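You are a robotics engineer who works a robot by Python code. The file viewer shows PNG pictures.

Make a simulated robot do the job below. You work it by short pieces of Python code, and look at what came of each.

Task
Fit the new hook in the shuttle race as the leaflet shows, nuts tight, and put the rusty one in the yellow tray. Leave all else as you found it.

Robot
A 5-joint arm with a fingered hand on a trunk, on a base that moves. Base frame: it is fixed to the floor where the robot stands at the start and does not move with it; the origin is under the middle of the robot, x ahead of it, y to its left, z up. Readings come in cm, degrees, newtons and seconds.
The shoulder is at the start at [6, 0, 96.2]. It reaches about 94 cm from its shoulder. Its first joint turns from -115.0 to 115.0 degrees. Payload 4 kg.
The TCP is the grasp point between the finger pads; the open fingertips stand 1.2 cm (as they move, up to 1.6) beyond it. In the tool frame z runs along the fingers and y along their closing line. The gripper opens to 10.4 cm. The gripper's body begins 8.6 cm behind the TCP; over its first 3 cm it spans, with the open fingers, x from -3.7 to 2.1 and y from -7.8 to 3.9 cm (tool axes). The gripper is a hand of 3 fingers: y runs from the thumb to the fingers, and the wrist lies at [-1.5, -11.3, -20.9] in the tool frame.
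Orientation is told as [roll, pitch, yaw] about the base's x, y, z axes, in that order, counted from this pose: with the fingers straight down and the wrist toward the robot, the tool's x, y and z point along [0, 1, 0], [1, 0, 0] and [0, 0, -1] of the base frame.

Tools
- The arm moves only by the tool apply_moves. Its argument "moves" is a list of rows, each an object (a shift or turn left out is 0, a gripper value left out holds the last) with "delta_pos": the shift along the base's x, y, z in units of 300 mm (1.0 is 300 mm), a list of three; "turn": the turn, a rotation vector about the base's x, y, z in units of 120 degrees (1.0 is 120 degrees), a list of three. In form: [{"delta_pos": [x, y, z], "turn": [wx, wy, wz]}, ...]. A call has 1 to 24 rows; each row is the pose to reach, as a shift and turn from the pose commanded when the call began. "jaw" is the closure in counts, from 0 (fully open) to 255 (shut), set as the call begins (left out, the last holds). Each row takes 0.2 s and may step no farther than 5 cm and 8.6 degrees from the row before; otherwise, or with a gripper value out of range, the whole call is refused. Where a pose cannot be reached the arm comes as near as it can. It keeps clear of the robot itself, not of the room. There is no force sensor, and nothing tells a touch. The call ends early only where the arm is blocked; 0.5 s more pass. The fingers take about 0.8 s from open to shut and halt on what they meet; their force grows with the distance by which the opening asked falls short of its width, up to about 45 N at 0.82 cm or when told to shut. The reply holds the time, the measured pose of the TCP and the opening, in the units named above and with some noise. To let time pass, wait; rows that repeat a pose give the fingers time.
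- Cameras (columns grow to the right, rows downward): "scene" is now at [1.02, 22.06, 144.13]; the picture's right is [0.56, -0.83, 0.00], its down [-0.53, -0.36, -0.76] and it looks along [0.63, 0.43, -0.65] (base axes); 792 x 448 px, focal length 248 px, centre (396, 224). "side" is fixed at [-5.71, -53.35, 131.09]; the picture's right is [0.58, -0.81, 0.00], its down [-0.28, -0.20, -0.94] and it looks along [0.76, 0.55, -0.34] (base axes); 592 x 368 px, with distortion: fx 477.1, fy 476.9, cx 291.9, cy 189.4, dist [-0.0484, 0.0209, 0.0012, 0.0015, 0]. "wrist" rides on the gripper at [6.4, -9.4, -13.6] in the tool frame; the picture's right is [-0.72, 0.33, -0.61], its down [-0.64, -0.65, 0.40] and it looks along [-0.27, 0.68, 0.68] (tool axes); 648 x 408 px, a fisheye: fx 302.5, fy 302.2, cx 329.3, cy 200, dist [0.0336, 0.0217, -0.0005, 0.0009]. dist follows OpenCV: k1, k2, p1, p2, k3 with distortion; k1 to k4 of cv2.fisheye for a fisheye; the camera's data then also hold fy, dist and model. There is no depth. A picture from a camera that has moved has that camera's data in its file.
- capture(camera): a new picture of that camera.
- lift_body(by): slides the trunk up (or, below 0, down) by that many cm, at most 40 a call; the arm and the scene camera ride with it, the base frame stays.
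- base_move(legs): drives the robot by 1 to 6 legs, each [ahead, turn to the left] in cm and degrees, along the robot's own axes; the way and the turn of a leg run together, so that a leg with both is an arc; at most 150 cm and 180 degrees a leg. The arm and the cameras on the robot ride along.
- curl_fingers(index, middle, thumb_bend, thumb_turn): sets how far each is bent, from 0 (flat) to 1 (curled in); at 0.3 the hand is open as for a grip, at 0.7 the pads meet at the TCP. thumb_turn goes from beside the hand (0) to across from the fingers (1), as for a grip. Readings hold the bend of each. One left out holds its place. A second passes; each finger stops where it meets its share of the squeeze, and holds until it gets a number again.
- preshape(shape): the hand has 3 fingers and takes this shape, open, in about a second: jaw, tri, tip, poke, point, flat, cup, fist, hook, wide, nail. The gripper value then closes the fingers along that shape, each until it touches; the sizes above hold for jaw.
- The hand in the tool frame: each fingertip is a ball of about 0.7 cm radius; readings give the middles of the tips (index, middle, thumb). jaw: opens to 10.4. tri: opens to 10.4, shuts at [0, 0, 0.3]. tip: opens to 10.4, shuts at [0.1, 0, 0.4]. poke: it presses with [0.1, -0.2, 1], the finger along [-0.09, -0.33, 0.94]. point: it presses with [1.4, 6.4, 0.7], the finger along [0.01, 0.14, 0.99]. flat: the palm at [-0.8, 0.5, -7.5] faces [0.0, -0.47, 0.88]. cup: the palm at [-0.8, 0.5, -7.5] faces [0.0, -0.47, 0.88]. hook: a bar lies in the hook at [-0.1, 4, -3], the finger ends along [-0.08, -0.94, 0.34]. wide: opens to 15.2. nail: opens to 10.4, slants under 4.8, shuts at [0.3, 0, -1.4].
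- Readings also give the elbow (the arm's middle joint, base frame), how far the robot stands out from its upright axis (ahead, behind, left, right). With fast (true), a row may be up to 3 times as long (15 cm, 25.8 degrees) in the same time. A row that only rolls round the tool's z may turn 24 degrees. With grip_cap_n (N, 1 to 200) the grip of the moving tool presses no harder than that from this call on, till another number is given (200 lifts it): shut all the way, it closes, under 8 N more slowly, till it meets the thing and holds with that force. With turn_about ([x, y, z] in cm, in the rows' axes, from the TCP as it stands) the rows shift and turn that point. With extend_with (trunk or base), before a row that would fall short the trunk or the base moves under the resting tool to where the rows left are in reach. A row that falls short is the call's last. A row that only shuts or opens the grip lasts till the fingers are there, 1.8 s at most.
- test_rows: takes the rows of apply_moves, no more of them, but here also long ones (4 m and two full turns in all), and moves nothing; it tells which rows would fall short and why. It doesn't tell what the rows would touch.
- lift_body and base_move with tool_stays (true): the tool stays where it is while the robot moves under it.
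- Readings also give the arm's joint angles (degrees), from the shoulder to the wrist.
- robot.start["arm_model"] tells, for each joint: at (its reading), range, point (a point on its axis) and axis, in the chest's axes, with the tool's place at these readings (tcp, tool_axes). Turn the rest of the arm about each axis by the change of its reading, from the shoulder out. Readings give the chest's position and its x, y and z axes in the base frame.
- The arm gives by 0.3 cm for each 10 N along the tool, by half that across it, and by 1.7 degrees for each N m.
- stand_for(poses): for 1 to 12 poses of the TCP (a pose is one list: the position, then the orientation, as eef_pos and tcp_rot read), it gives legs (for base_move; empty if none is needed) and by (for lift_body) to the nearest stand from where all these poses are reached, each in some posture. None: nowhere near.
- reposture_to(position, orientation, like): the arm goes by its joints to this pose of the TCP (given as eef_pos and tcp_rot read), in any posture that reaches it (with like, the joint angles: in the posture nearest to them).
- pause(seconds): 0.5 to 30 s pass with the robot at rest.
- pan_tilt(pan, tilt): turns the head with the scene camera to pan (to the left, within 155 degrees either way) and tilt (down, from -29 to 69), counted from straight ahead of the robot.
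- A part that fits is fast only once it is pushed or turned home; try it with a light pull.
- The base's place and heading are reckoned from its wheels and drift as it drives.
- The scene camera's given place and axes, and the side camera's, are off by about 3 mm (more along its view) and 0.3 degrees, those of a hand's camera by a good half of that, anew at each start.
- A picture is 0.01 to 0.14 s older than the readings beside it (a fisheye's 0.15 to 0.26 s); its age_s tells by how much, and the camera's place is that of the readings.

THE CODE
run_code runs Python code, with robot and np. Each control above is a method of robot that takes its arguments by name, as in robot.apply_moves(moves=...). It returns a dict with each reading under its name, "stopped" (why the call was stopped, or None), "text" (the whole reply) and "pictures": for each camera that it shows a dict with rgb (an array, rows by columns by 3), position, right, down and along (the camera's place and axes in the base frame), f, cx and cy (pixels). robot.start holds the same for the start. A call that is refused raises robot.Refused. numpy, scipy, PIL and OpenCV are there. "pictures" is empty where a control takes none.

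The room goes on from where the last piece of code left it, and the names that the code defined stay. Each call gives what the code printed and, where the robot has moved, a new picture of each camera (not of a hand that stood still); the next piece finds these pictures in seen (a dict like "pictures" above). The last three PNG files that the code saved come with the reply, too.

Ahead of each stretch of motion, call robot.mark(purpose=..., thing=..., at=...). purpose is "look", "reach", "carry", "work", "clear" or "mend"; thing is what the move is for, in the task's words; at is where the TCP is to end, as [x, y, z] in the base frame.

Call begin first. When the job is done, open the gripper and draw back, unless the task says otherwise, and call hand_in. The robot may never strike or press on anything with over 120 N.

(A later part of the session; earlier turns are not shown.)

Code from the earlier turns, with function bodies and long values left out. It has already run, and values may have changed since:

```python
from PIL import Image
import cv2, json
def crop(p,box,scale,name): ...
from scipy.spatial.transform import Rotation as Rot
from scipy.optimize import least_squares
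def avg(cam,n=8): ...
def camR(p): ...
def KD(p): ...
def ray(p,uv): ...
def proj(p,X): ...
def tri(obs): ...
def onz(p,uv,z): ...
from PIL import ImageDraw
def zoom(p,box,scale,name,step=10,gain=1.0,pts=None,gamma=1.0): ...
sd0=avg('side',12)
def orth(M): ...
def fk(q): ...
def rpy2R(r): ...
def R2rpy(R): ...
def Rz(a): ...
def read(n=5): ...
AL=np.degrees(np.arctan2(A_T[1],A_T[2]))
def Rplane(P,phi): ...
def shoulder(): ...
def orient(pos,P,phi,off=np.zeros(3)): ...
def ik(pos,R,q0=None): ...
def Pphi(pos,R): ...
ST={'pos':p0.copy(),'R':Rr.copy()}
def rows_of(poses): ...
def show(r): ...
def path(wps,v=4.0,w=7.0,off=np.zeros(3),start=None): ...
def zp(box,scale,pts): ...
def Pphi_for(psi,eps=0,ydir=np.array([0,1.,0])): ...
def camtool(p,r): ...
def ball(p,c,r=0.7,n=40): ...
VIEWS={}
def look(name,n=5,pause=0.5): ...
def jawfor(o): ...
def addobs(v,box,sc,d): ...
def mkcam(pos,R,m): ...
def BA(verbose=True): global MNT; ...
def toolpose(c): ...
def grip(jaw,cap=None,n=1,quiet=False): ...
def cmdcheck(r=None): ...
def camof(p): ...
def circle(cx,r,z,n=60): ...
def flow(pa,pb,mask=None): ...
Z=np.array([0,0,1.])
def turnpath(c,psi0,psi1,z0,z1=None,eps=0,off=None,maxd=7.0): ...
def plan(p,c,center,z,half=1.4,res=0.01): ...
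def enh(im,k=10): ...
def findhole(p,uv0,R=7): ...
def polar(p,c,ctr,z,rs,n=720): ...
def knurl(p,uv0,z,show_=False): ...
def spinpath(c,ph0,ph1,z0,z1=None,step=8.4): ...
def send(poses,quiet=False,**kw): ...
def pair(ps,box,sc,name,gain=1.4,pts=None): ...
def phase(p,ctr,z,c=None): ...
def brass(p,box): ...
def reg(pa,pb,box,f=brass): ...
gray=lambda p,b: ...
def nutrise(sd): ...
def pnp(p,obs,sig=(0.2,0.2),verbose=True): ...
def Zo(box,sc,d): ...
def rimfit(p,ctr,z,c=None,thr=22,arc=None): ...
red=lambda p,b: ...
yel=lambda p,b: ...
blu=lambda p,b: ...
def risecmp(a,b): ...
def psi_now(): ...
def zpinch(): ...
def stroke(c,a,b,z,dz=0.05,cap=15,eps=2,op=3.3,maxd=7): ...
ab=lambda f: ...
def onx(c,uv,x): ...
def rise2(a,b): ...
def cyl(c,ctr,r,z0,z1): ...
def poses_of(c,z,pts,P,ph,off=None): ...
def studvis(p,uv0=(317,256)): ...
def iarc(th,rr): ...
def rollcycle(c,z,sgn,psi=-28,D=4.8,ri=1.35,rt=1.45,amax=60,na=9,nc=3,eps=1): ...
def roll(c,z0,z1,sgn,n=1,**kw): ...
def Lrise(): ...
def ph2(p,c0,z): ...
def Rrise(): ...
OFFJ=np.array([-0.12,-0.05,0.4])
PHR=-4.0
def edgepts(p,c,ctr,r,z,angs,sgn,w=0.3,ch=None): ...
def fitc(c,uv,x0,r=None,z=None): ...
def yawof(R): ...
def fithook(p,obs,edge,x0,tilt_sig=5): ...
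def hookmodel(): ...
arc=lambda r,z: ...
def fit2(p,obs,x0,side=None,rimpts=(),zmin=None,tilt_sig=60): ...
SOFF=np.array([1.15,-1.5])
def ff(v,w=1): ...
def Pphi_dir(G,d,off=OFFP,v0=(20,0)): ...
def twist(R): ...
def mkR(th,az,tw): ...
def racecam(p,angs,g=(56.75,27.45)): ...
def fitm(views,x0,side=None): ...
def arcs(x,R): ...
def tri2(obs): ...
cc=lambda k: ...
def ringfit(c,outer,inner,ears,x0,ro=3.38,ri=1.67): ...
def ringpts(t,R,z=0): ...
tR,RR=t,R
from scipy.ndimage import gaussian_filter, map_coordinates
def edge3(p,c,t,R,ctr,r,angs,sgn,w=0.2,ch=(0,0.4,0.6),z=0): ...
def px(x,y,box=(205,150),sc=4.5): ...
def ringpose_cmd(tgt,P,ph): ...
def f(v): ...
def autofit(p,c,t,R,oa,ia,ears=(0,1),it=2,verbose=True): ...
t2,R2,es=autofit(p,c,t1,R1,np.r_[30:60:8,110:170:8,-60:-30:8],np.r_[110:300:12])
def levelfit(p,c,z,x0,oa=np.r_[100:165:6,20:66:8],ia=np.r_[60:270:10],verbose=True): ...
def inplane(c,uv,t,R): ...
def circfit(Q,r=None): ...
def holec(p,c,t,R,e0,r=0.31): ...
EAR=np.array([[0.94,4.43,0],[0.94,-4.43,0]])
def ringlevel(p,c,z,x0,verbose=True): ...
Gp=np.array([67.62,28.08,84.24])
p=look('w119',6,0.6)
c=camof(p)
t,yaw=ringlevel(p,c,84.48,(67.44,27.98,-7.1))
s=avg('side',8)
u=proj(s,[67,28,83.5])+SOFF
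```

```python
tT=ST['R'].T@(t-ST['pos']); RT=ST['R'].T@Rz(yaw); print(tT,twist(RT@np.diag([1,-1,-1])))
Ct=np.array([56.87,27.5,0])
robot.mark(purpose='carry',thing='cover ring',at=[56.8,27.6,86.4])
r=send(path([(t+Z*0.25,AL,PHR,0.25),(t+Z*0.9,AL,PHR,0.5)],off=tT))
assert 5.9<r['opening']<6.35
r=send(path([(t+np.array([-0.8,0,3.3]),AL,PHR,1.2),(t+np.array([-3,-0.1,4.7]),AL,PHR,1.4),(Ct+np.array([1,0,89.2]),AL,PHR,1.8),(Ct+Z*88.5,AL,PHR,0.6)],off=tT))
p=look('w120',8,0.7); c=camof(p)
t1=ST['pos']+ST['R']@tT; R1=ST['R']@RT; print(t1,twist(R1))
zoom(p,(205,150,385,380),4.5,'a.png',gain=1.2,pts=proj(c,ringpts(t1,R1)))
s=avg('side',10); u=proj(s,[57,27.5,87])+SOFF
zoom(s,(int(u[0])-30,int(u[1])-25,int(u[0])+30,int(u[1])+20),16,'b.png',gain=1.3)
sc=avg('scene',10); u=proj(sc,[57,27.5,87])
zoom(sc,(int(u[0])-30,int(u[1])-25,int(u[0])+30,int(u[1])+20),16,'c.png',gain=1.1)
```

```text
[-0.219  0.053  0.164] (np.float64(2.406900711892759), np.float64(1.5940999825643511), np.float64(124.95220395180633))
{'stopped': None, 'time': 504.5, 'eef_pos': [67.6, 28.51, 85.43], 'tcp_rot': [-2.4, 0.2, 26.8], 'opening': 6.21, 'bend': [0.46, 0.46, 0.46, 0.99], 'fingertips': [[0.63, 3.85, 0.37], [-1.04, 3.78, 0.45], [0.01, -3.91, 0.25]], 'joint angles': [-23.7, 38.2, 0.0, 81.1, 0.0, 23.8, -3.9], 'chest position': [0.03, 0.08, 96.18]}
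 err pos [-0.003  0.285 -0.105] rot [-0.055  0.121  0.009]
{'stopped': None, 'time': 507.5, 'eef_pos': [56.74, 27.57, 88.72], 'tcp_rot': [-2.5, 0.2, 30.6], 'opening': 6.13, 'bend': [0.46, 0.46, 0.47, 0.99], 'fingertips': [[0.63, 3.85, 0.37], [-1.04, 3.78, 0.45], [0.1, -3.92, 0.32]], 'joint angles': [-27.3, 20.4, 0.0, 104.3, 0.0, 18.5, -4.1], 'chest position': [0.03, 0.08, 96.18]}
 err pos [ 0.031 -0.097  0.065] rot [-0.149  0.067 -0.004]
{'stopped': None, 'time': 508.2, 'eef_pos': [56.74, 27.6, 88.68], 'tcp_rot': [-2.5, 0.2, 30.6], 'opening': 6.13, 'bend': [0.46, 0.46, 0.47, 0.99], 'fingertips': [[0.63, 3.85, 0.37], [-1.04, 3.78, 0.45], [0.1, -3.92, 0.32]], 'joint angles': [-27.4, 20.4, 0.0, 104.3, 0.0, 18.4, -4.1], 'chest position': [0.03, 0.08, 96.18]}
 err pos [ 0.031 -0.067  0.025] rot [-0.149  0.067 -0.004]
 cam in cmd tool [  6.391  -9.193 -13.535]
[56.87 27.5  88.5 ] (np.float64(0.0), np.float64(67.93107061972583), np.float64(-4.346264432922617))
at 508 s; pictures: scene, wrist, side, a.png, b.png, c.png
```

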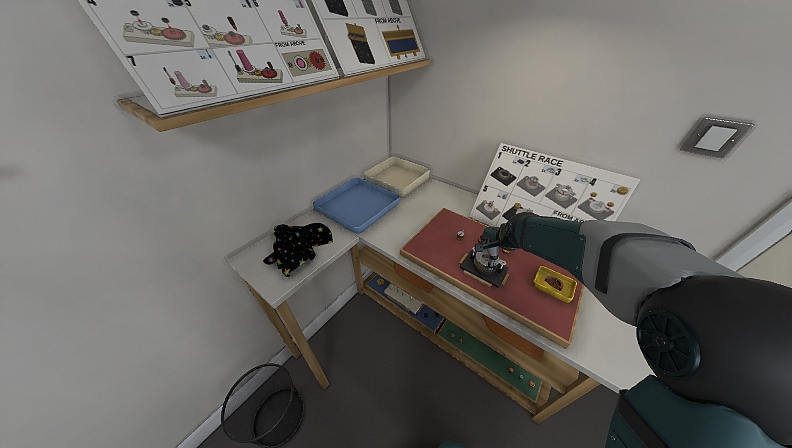

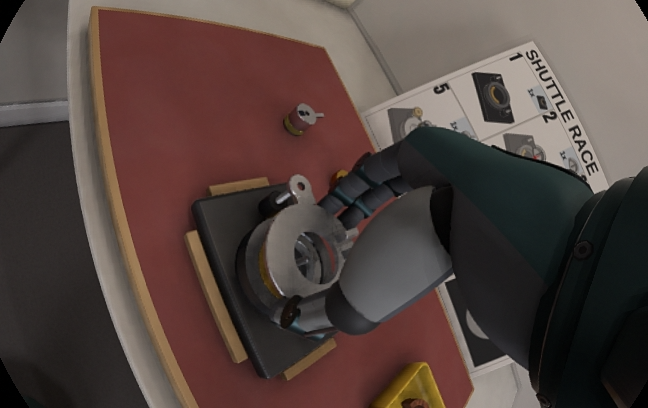

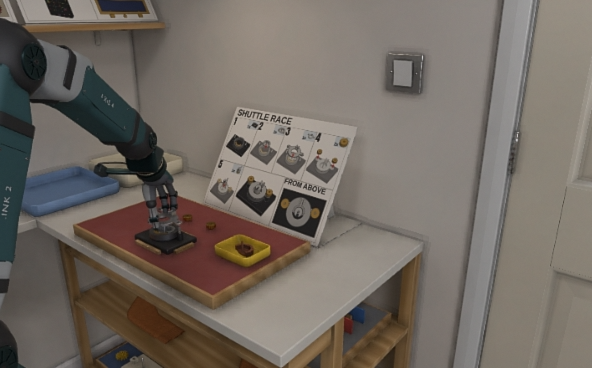

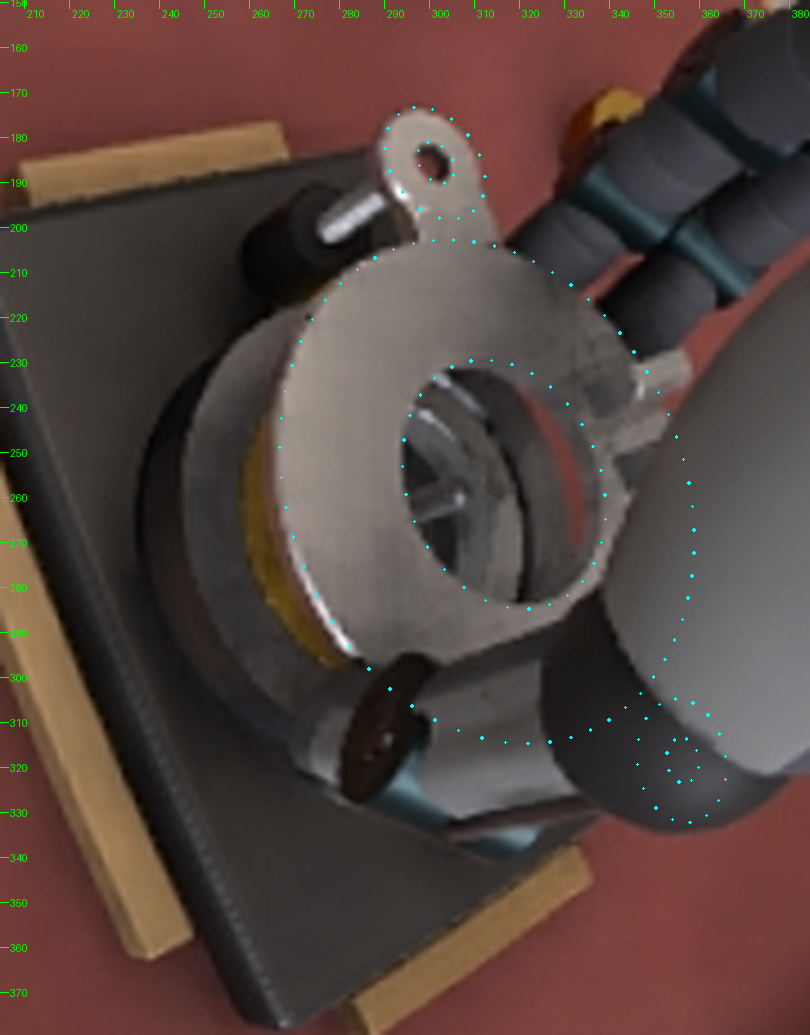

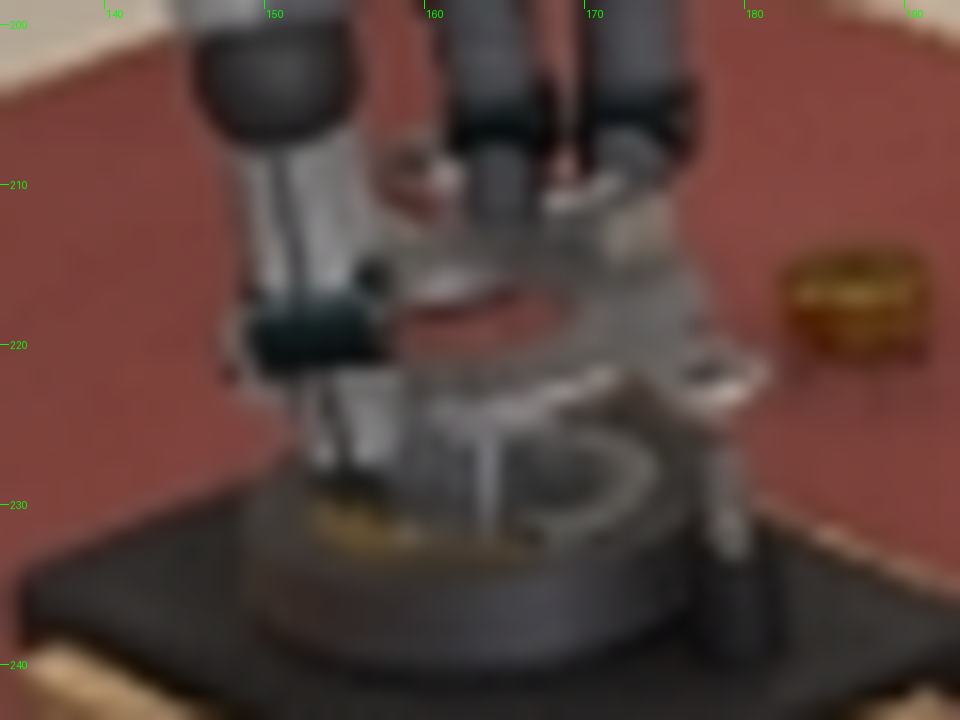

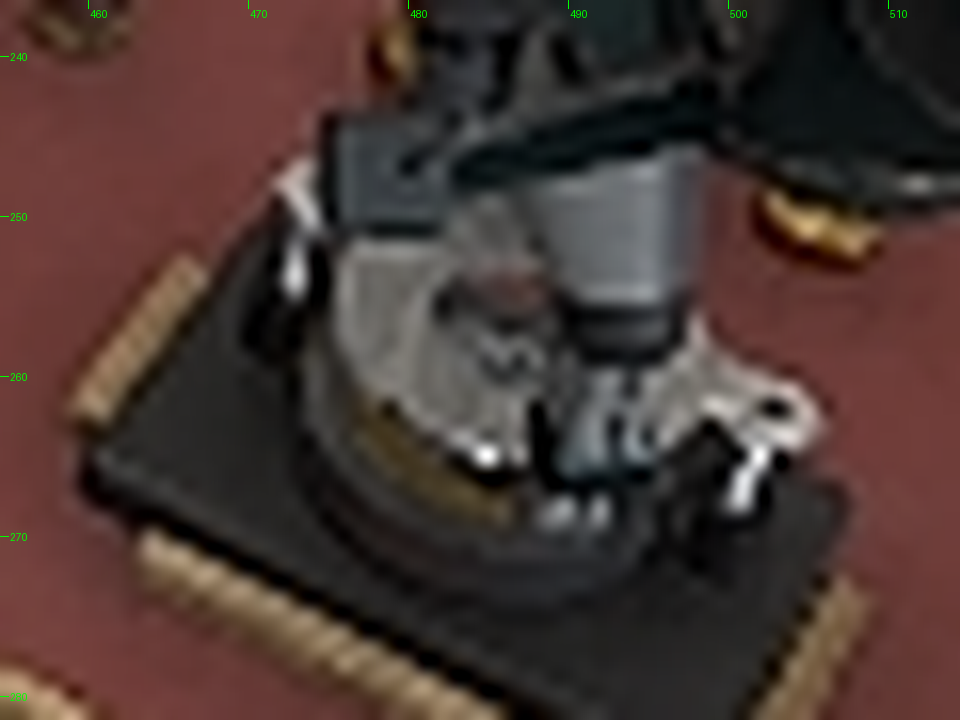

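```python
def lineedge(p,c,A,B,z,nrm,sgn,w=0.3,n=25,ch=(1,0,0)):
    g=gaussian_filter(p['rgb'].astype(float)@np.array(ch,float),0.5); out=[]; ss=np.linspace(-w,w,61)
    for t_ in np.linspace(0,1,n):
        P0=np.array(A)+(np.array(B)-np.array(A))*t_; X=np.c_[P0[0]+ss*nrm[0],P0[1]+ss*nrm[1],np.full(61,z)]; uv=proj(c,X)
        v=map_coordinates(g,[uv[:,1],uv[:,0]],order=3); d=sgn*np.gradient(v); i=np.argmax(d[3:-3])+3; out.append(X[i])
    return np.array(out)
ims=[]
for k in('w74','w120'):
    p=VIEWS[k]; c=camof(p); im=plan(p,c,(56.8,27.5),84.45,half=8.5,res=0.022); ims.append(np.clip(im*1.6,0,255).astype(np.uint8))
im=Image.fromarray(np.hstack(ims)); d=ImageDraw.Draw(im); n_=ims[0].shape[0]
for j in(0,1):
    for y in range(20,36,2): xx=j*n_+(27.5-y)/0.022+n_/2; d.line([xx,0,xx,10],fill=(0,255,0)); d.text((xx,10),str(y),fill=(0,255,0))
    for x in range(50,66,2): yy=(56.8-x)/0.022+n_/2; d.line([j*n_,yy,j*n_+10,yy],fill=(0,255,0)); d.text((j*n_+12,yy),str(x),fill=(0,255,0))
im.save('a.png')
pair([VIEWS['w74'],VIEWS['w120']],(250,165,325,230),9,'b.png',gain=1.8)
```

```text
at 508 s; pictures: a.png, _t.png, b.png
```

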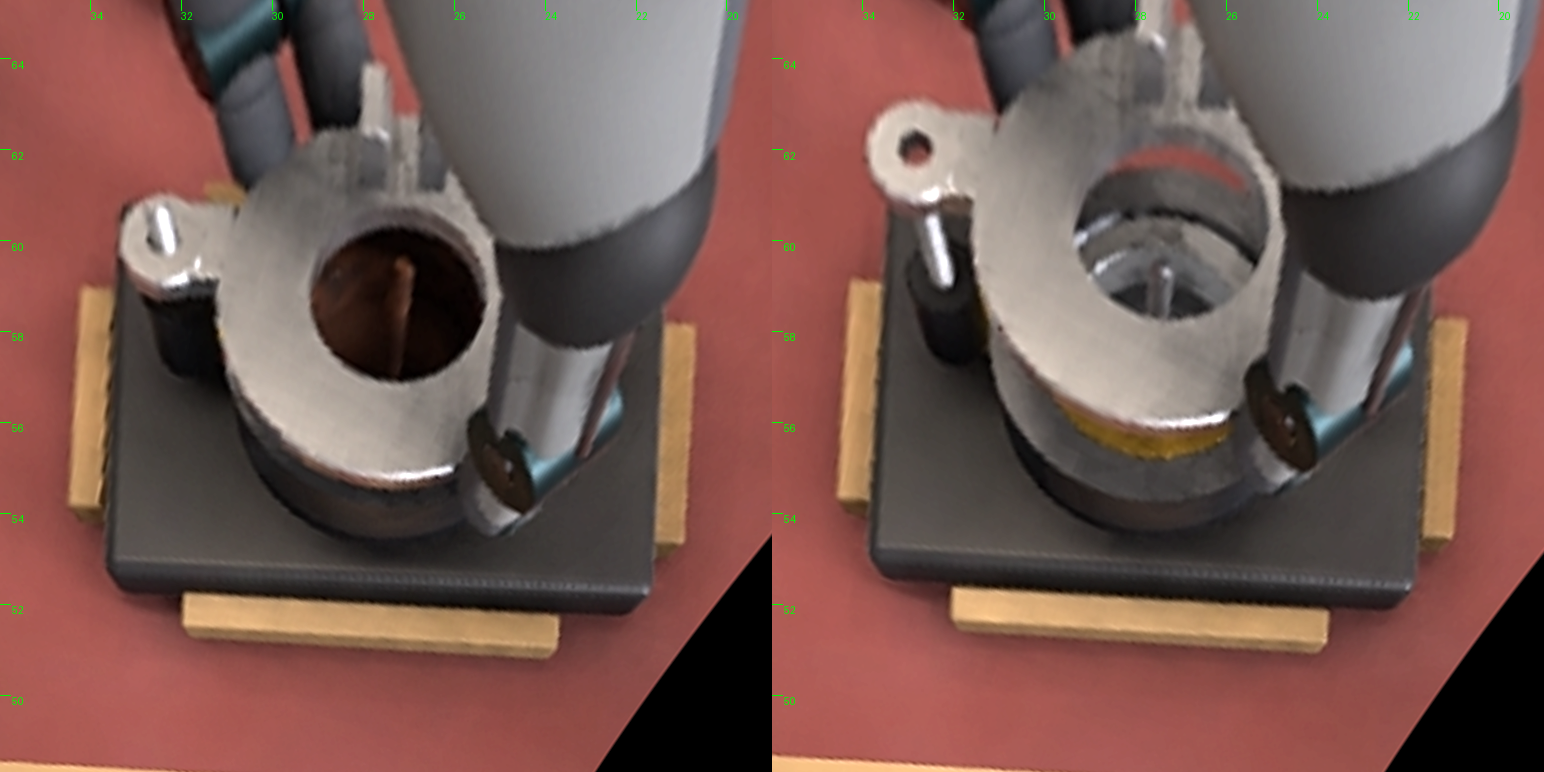

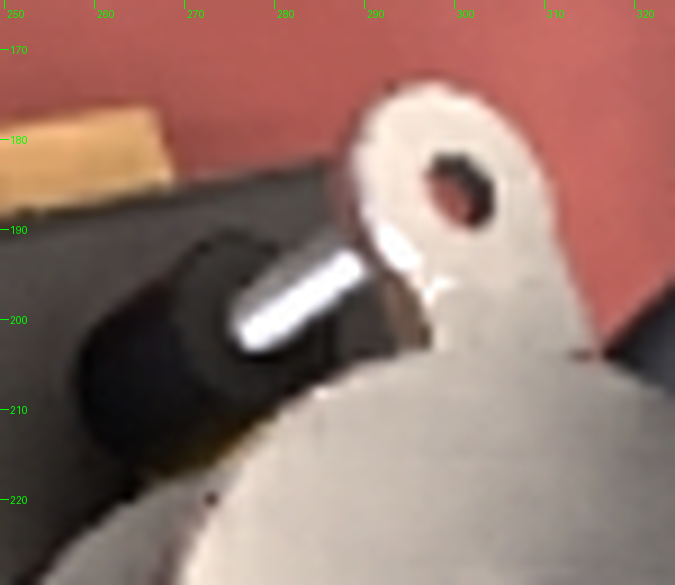

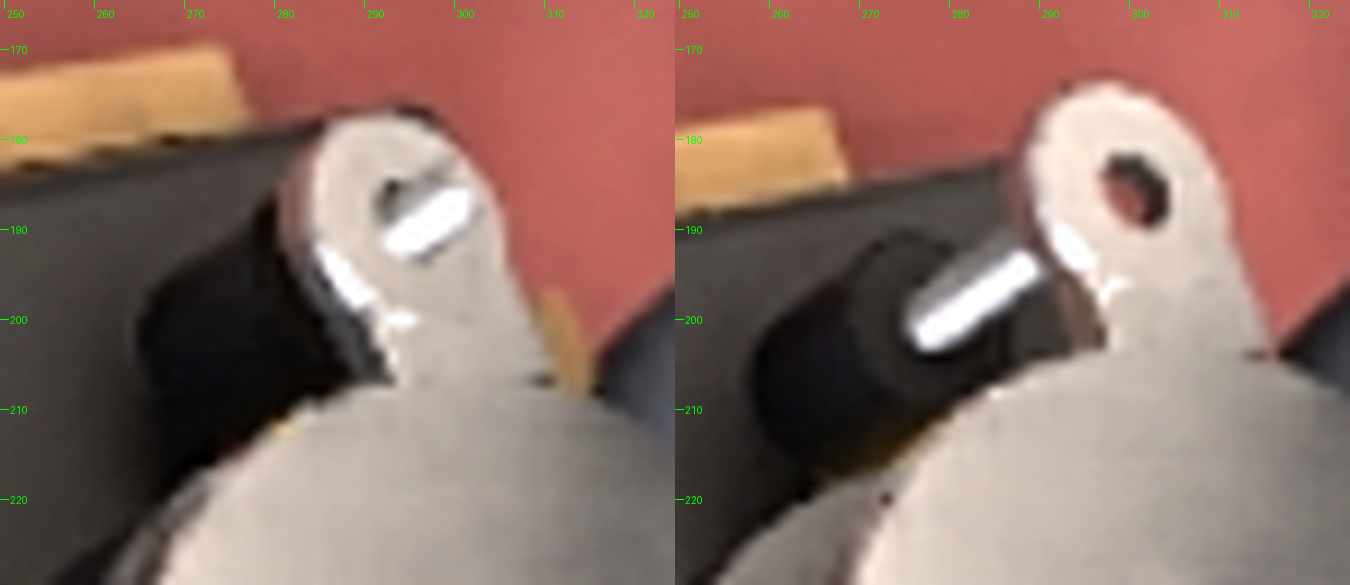

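```python
def plateinfo(p,c,dx=0,dy=0):
    L=lineedge(p,c,(53.6+dx,33.58+dy),(60+dx,33.25+dy),84.45,(0,1),1,w=0.35)
    Rr=lineedge(p,c,(53+dx,21.62+dy),(57.5+dx,21.38+dy),84.45,(0,-1),1,w=0.3,ch=(0.5,.5,0))
    F=lineedge(p,c,(52.98+dx,32.8+dy),(52.45+dx,22.5+dy),84.45,(1,0),1,w=0.35,ch=(.33,.33,.33))
    out=[]
    for Q,ax in((L,0),(Rr,0),(F,1)):
        a=Q[:,ax]; b=Q[:,1-ax]; a0=56.8 if ax==0 else 27.5
        s_=least_squares(lambda v:v[0]+v[1]*(a-a0)-b,[np.median(b),0],loss='soft_l1',f_scale=0.02)
        out.append((s_.x[0].round(3),(np.degrees(np.arctan(s_.x[1]))*(1 if ax==0 else -1)).round(2),np.std(s_.fun).round(3)))
    return out,np.r_[L,Rr,F]
allp=[]
for k,dx,dy in(('w73',-0.05,0),('w74',0,0),('w120',0.2,-0.1)):
    p=VIEWS[k]; c=camof(p); o,Q=plateinfo(p,c,dx,dy); print(k,[tuple(map(float,q)) for q in o],'z err',round(p['r']['eef_pos'][2]-p['cmd'][0][2],3)); allp.append(proj(c,Q))
p=VIEWS['w120']; c=camof(p)
er=edgepts(p,c,(56.85,27.45),3.36,85.95,np.r_[120:200:4],1,ch=[0,0.3,0.7],w=0.3); xr_,e=fitc(c,er[:,:2],[56.85,27.45,85.95,3.36],r=3.36,z=85.95); print('race',xr_,e)
eb=edgepts(p,c,(57.95,31.75),0.85,85.95,np.r_[100:290:10],1,ch=[.33,0.33,0.33],w=0.25); xb,e=fitc(c,eb[:,:2],[57.95,31.75,85.95,0.85],z=85.95); print('boss',xb,e)
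t,yaw=ringlevel(p,c,88.5,(56.87,27.5,-4.3))
zoom(p,(200,165,345,380),5,'a.png',gain=2,pts=np.r_[allp[2],er[:,:2],eb[:,:2]])
p=VIEWS['w74']; c=camof(p); zoom(p,(200,165,345,380),5,'b.png',gain=2,pts=allp[1])
for z in(86.95,87.05): ringlevel(p,c,z,(56.6,27.47,-3))
```

```text
w73 [(33.536, -3.68, 0.057), (21.523, -2.43, 0.012), (52.422, -4.37, 0.057)] z err 0.105
w74 [(33.621, -3.14, 0.065), (21.455, -2.42, 0.014), (52.555, -4.34, 0.062)] z err -0.055
w120 [(33.64, -2.99, 0.003), (21.487, -3.07, 0.086), (52.723, -5.13, 0.074)] z err 0.025
race [56.837 27.611 85.95   3.36 ] 0.015242902465798059
boss [58.299 31.702 85.799  1.014] 0.10916086872962215
ring centre [56.838 27.53  88.5  ] r free 1.640 res 0.019 yaw -4.13 dist 4.502 earL [58.087 31.855] earR [57.457 23.043] earpx [300.73 185.7 ]
ring centre [56.687 27.453 86.95 ] r free 1.641 res 0.011 yaw -1.76 dist 4.483 earL [57.752 31.808] earR [57.49  22.996] earpx [295.59 188.91]
ring centre [56.616 27.464 87.05 ] r free 1.628 res 0.011 yaw -1.65 dist 4.448 earL [57.665 31.787] earR [57.428 23.009] earpx [295.64 188.85]
at 508 s; pictures: a.png, b.png
```

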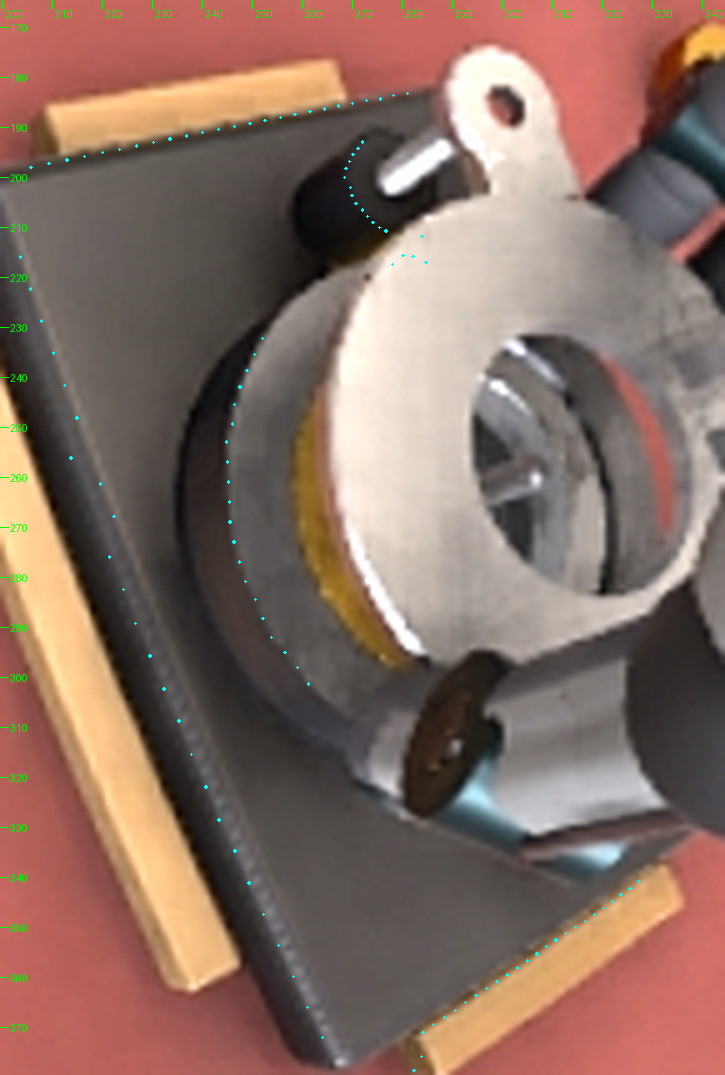

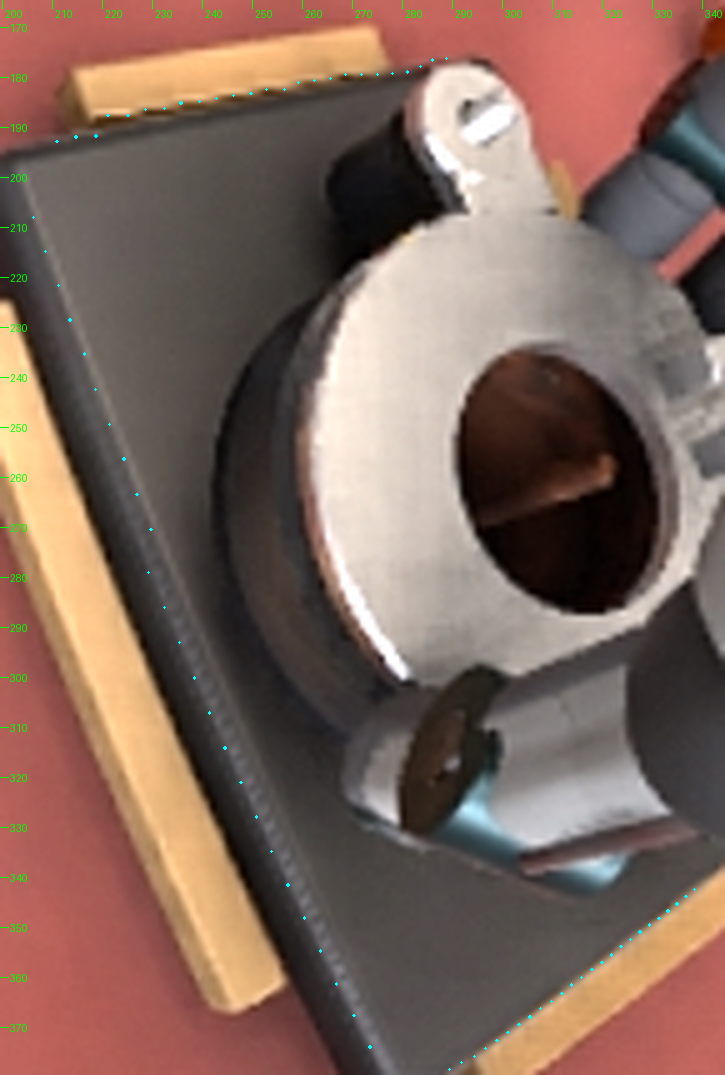

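```python
ims=[]
for k in('w113','w114','w116','w118','w119'):
    p=VIEWS[k]; c=camof(p)
    angs=[a for a in np.r_[-60:240:6] if 3<proj(c,[56.85+3.6*np.cos(np.radians(a)),27.55+3.6*np.sin(np.radians(a)),85.95])[1]<404]
    er=edgepts(p,c,(56.85,27.5),3.36,85.95,angs,1,ch=[0,0.3,0.7],w=0.3); er=er[er[:,2]>np.percentile(er[:,2],30)]
    xr_,e=fitc(c,er[:,:2],[56.85,27.45,85.95,3.36],z=85.95)
    L=lineedge(p,c,(53.6,33.75),(60,33.4),84.45,(0,1),1,w=0.35); fl=np.polyfit(L[:,0]-56.8,L[:,1],1)
    print(k,'race',xr_[[0,1,3]],round(e,3),'left edge',fl[1].round(3),np.degrees(fl[0]).round(2),np.std(L[:,1]-np.polyval(fl,L[:,0]-56.8)).round(3))
    im=plan(p,c,(xr_[0]+1.17,xr_[1]+4.37),85.95,half=1.3,res=0.008); im=np.clip(255*(im/255.)**0.5*1.3,0,255).astype(np.uint8); n_=im.shape[0]
    im=im.copy(); cv2.circle(im,(n_//2,n_//2),int(0.85/0.008),(0,255,255),1); cv2.circle(im,(n_//2,n_//2),int(0.25/0.008),(0,255,255),1); ims.append(im)
p=VIEWS['w120']; c=camof(p); im=plan(p,c,(56.837+1.17,27.58+4.37),85.95,half=1.3,res=0.008); im=np.clip(255*(im/255.)**0.5*1.3,0,255).astype(np.uint8); cv2.circle(im,(n_//2,n_//2),int(0.85/0.008),(0,255,255),1); cv2.circle(im,(n_//2,n_//2),int(0.25/0.008),(0,255,255),1); ims.append(im)
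Image.fromarray(np.vstack([np.hstack(ims[:3]),np.hstack(ims[3:])])).save('a.png')
```

```text
w113 race [56.894 27.548  3.343] 0.004 left edge 33.629 -3.3 0.026
w114 race [56.833 27.479  3.346] 0.006 left edge 33.478 -3.05 0.011
w116 race [56.912 27.462  3.368] 0.006 left edge 33.596 -3.0 0.034
w118 race [56.87  27.477  3.369] 0.005 left edge 33.602 -3.2 0.03
w119 race [56.892 27.453  3.362] 0.005 left edge 33.543 -3.09 0.025
at 508 s; pictures: a.png
```

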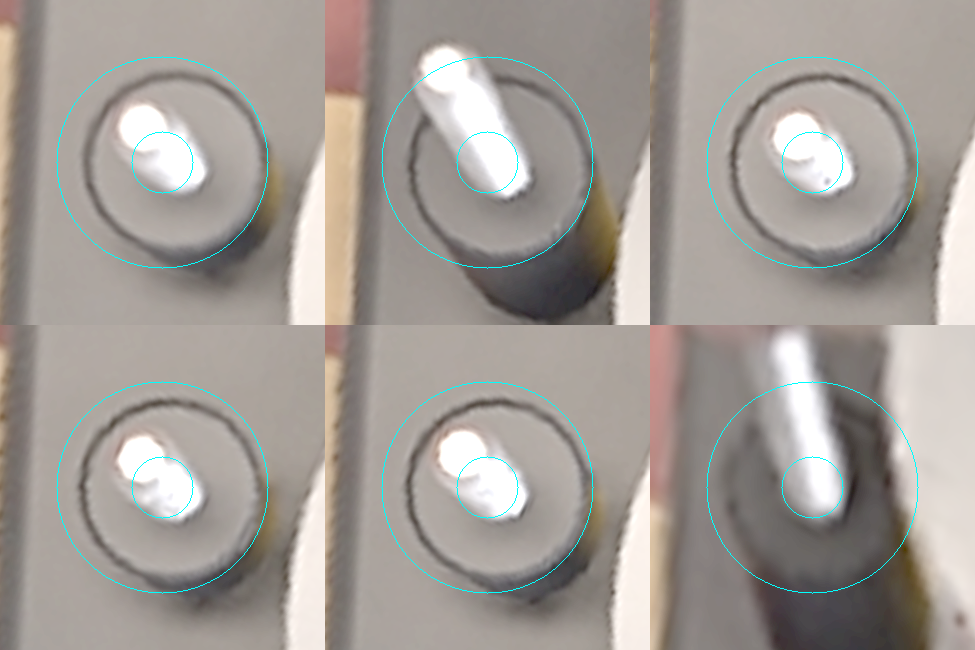

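```python
def ringstate(p,verbose=True):
    "ring (assumed level-ish, depth from the grip) and plate in one view"
    c=camof(p); ze=p['r']['eef_pos'][2]-p['cmd'][0][2]; c=dict(c); c['position']=c['position']+Z*ze
    t1=p['cmd'][0]+p['cmd'][1]@tT+Z*ze; R1=p['cmd'][1]@RT
    for w_ in(0.2,0.12):
        Q=inplane(c,edge3(p,c,t1,R1,(0,0),1.64,np.r_[90:290:6],-1,w=w_)[:,:2],t1,R1); vi,e1=circfit(Q,1.635); t1=t1+R1@np.r_[vi[:2],0]
    ee=edge3(p,c,t1,R1,EAR[0],0.85,np.r_[-20:130:8],1,w=0.2,ch=(0,0.4,0.6)); Q=inplane(c,ee[:,:2],t1,R1); ve,e2=circfit(Q-EAR[0][:2],RE); a=EAR[0][:2]+ve[:2]
    dy=np.degrees(np.arctan2(a[1],a[0]))-78.02; R1=R1@Rz(dy)
    L=lineedge(p,c,(53.6,33.8),(58.5,33.55),84.45,(0,1),1,w=0.3); yl=np.median(L[:,1]+np.tan(np.radians(3.1))*(L[:,0]-56.8))
    er=edgepts(p,c,(56.85,27.5),3.36,84.45,np.r_[150:200:3],-1,ch=[0.3,0.3,0.4],w=0.25); Q=onz(c,er[:,:2],84.45); yc=yl-6.09
    xc=np.median(Q[:,0]+np.sqrt(3.36**2-(Q[:,1]-yc)**2))
    if verbose: print('ring',t1.round(3),'yaw %.2f'%twist(R1)[2],'earL',(t1+R1@np.r_[a@Rz(dy)[:2,:2],0]).round(3),'earR',(t1+R1@EAR[1]).round(3),'| plate left edge %.3f race foot x %.3f'%(yl,xc),'ear px',proj(c,t1+R1@EAR[0]).round(2))
    return c,t1,R1,yl,xc
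p=VIEWS['w120']; c=camof(p)
t120=np.array([56.838,27.53,88.5]); R120=Rz(-4.13)
ee=edge3(p,c,t120,R120,EAR[0],0.85,np.r_[-20:130:8],1,w=0.2); Q=inplane(c,ee[:,:2],t120,R120); a,_=holec(p,c,t120,R120,EAR[0]); RE=np.mean(np.linalg.norm(Q-a,axis=1)); print('ear r',RE,np.std(np.linalg.norm(Q-a,axis=1)))
# ring in the tool, with the depth corrected by the height error at the grip
tw=onz(c,proj(c,t120),88.435); tT=p['cmd'][1].T@(tw-p['cmd'][0]); RT=p['cmd'][1].T@R120
c,t1,R1,yl0,xc0=ringstate(p)
SL=np.array([58.04,31.92,0]); SR=SL+Rz(-3.1)@np.array([0,-8.85,0]); CT=(SL+SR)/2-Rz(-3.1)@np.array([0.94,0,0]); print('studs',SL,SR,'centre',CT)
def f(v):
    Rr=ringpose_cmd(CT+Z*87.8,*v); return [twist(Rr)[2]+3.1, np.degrees(Rr[2,0])]
vR=least_squares(f,[AL,-5]).x; print(vR,twist(ringpose_cmd(CT+Z*87.8,*vR)))
robot.mark(purpose='carry',thing='cover ring',at=[56.8,27.7,86.4])
r=send(path([(CT+Z*88.15,vR[0],vR[1],0.3),(CT+Z*87.9,vR[0],vR[1],0.15)],off=tT),quiet=True)
p=look('w121',8,0.6); c,t1,R1,yl,xc=ringstate(p); print('studs now',SL+[xc-xc0,yl-yl0,0],SR+[xc-xc0,yl-yl0,0])
zoom(p,(250,165,325,230),12,'a.png',gain=1.5)
s=avg('side',12); zoom(s,(165,212,195,242),30,'b.png',gain=1.5,step=5)
sc=avg('scene',12); zoom(sc,(490,252,515,277),30,'c.png',gain=1.1,step=5)
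```

```text
ear r 0.7995385622287869 0.02100257000285437
ring [56.886 27.523 88.46 ] yaw -4.23 earL [58.15  31.872 88.46 ] earR [57.496 23.036 88.46 ] | plate left edge 33.698 race foot x 56.738 ear px [300.72 185.7 ]
studs [58.04 31.92  0.  ] [57.561 23.083  0.   ] centre [56.862 27.552  0.   ]
[36.585 -5.146] (np.float64(0.8015875116422881), np.float64(86.89999982929626), np.float64(-3.0999999985435838))
{'stopped': None, 'time': 509.8, 'eef_pos': [56.87, 27.86, 88.06], 'tcp_rot': [-3.1, 0.7, 31.7], 'opening': 6.26, 'bend': [0.46, 0.46, 0.46, 1.0], 'fingertips': [[0.63, 3.85, 0.37], [-1.04, 3.78, 0.45], [-0.11, -3.94, 0.28]], 'joint angles': [-27.5, 21.0, 0.0, 104.1, 0.0, 18.5, -5.1], 'chest position': [0.03, 0.08, 96.18]}
 err pos [ 0.196  0.165 -0.058] rot [-0.123  0.132  0.069]
 cam in cmd tool [  6.518  -9.084 -13.498]
ring [56.848 27.51  87.843] yaw -2.27 earL [57.961 31.892 87.781] earR [57.612 23.046 87.905] | plate left edge 33.561 race foot x 56.779 ear px [300.   186.24]
studs now [58.081 31.783  0.   ] [57.602 22.946  0.   ]
at 510 s; pictures: scene, wrist, side, a.png, b.png, c.png
```

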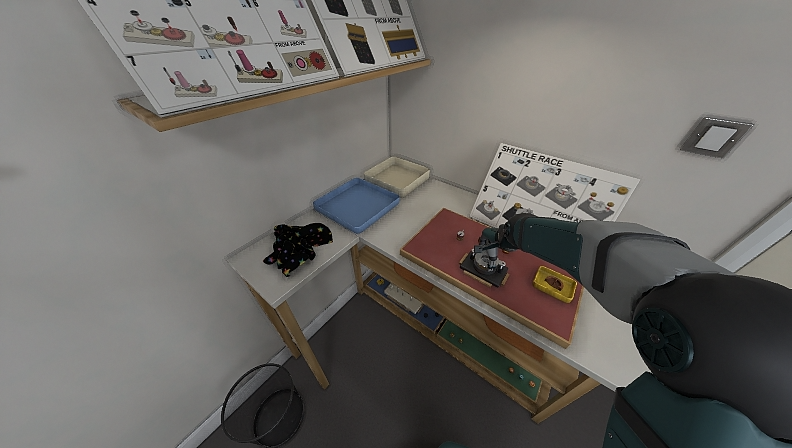

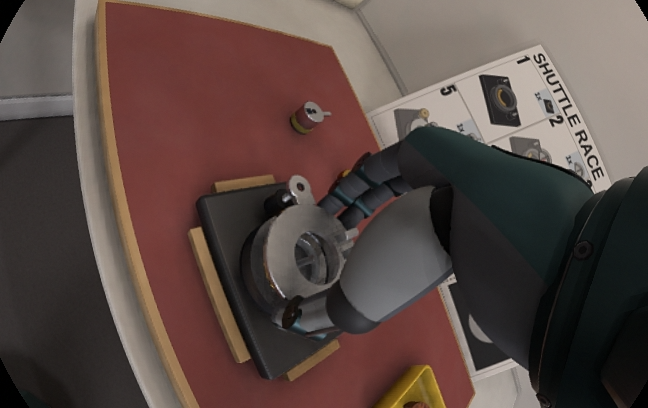

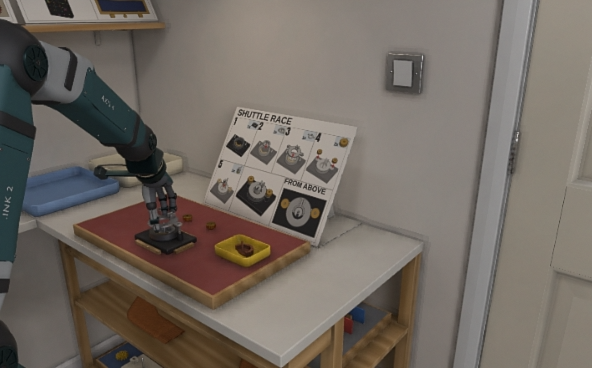

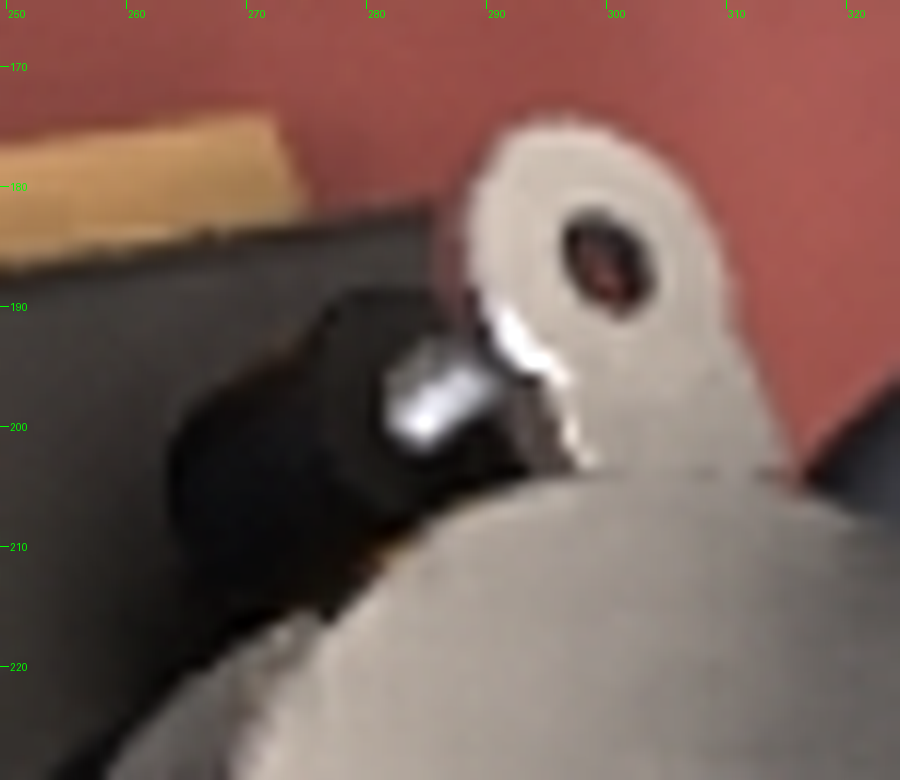

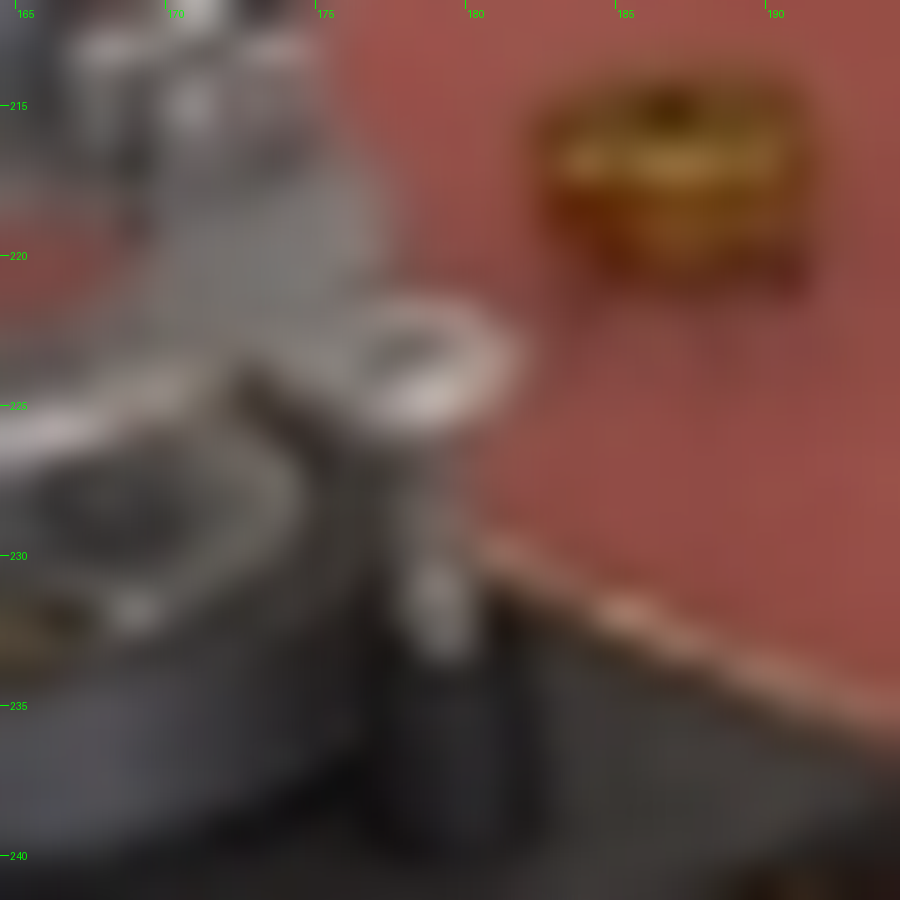

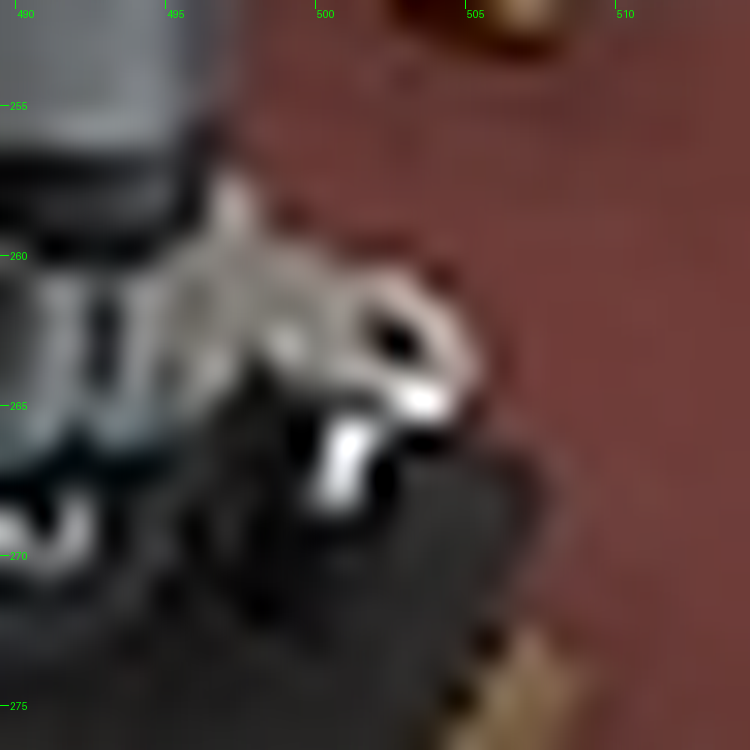

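```python
def bossfit(p,c,g):
    g=np.array(g[:2],float)
    for w_ in(0.2,0.12):
        et=edgepts(p,c,g,0.73,85.95,np.r_[135:215:6],1,ch=[.33,.33,.33],w=w_)
        ef=edgepts(p,c,g,0.73,84.45,np.r_[105:225:6],-1,ch=[.33,.33,.33],w=w_)
        Q=onz(c,ef[:,:2],84.45)[:,:2]; Qt=onz(c,et[:,:2],85.95)[:,:2]
        s_=least_squares(lambda v:np.r_[np.linalg.norm(Q-v,axis=1)-0.75,np.linalg.norm(Qt-v,axis=1)-0.72],g,loss='soft_l1',f_scale=0.02); g=s_.x
    return g,np.r_[et[:,:2],ef[:,:2]],np.round([np.mean(s_.fun[:len(Q)]),np.mean(s_.fun[len(Q):]),np.std(s_.fun)],3)
ims=[]
for k in('w120','w121'):
    p=VIEWS[k]; c,t1,R1,yl,xc=ringstate(p); g,pts,e=bossfit(p,c,(58.04,31.88)); print(k,'boss',g,e)
    ea=t1+R1@EAR[0]
    pp=np.r_[pts,proj(c,circle(g,0.25,85.95,12)),proj(c,circle(g,0.25,87.35,12)),proj(c,circle(g,0.25,86.65,12))]
    zoom(p,(252,168,318,222),11,'/tmp/_t.png',gain=1.0,gamma=0.5,pts=pp); ims.append(np.array(Image.open('/tmp/_t.png')))
Image.fromarray(np.hstack(ims)).save('a.png')
```

```text
ring [56.886 27.523 88.46 ] yaw -4.23 earL [58.15  31.872 88.46 ] earR [57.496 23.036 88.46 ] | plate left edge 33.698 race foot x 56.738 ear px [300.72 185.7 ]
w120 boss [58.02  31.907] [ 0.003 -0.006  0.027]
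ring [56.848 27.51  87.843] yaw -2.27 earL [57.961 31.892 87.781] earR [57.612 23.046 87.905] | plate left edge 33.561 race foot x 56.779 ear px [300.   186.24]
w121 boss [57.926 31.786] [ 0.006 -0.031  0.044]
at 510 s; pictures: _t.png, a.png
```

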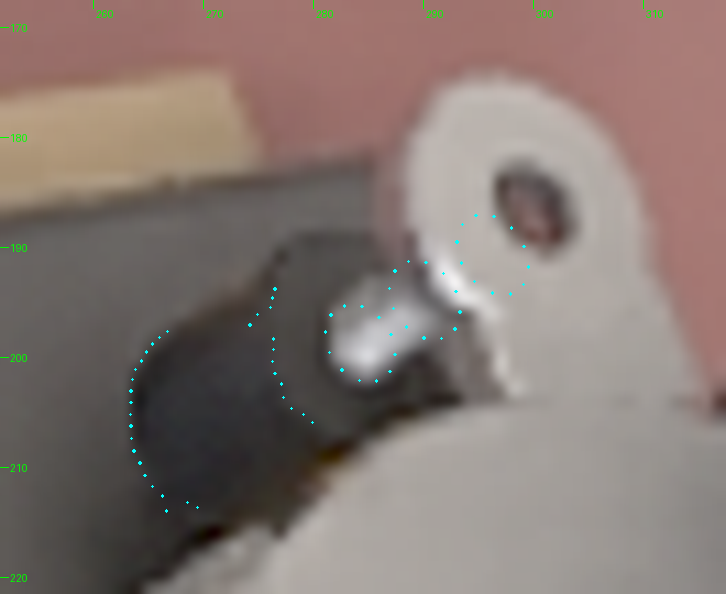

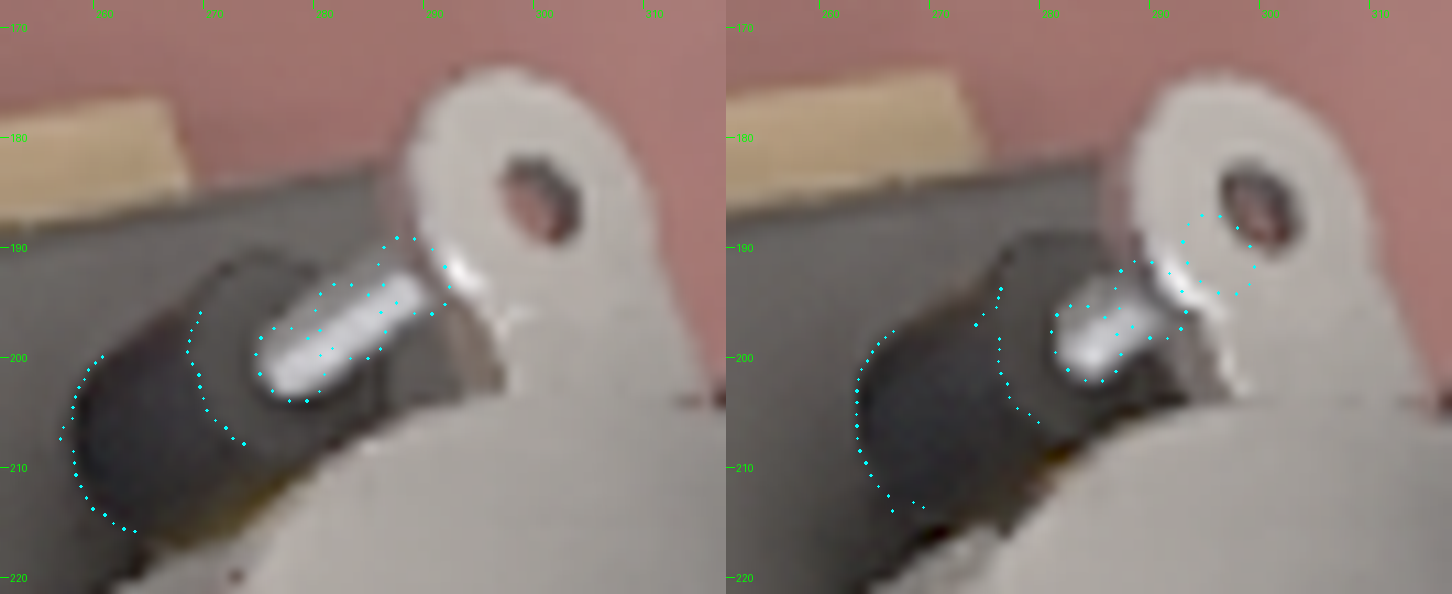

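```python
SRn=np.array([57.45,22.99,0]); ER=np.array([57.55,23.05,87.9])
def model(cam,off):
    return np.r_[proj(cam,circle(SRn,0.25,87.45,10)),proj(cam,circle(SRn,0.25,85.95,10)),proj(cam,circle(SRn,0.75,85.95,20)),proj(cam,circle(SRn,0.75,84.45,20)),proj(cam,circle(ER,0.8,ER[2],20)),proj(cam,circle(ER,0.3,ER[2],8))]+off
zoom(s,(165,215,195,245),25,'/tmp/_t.png',gain=1.0,gamma=0.6,step=5,pts=model(s,SOFF)); a=np.array(Image.open('/tmp/_t.png'))
zoom(sd0,(165,215,195,245),25,'/tmp/_t.png',gain=1.0,gamma=0.6,step=5,pts=model(s,SOFF)); b=np.array(Image.open('/tmp/_t.png'))
Image.fromarray(np.hstack([a,b])).save('a.png')
zoom(sc,(490,252,515,277),30,'b.png',gain=1.0,gamma=0.6,step=5,pts=model(sc,0))
print(proj(s,SRn+Z*87.45)+SOFF,proj(s,ER)+SOFF,proj(sc,SRn+Z*87.45),proj(sc,ER))
```

```text
[178.968 226.507] [178.961 224.427] [501.791 267.638] [502.109 266.325]
at 510 s; pictures: _t.png, a.png, b.png
```

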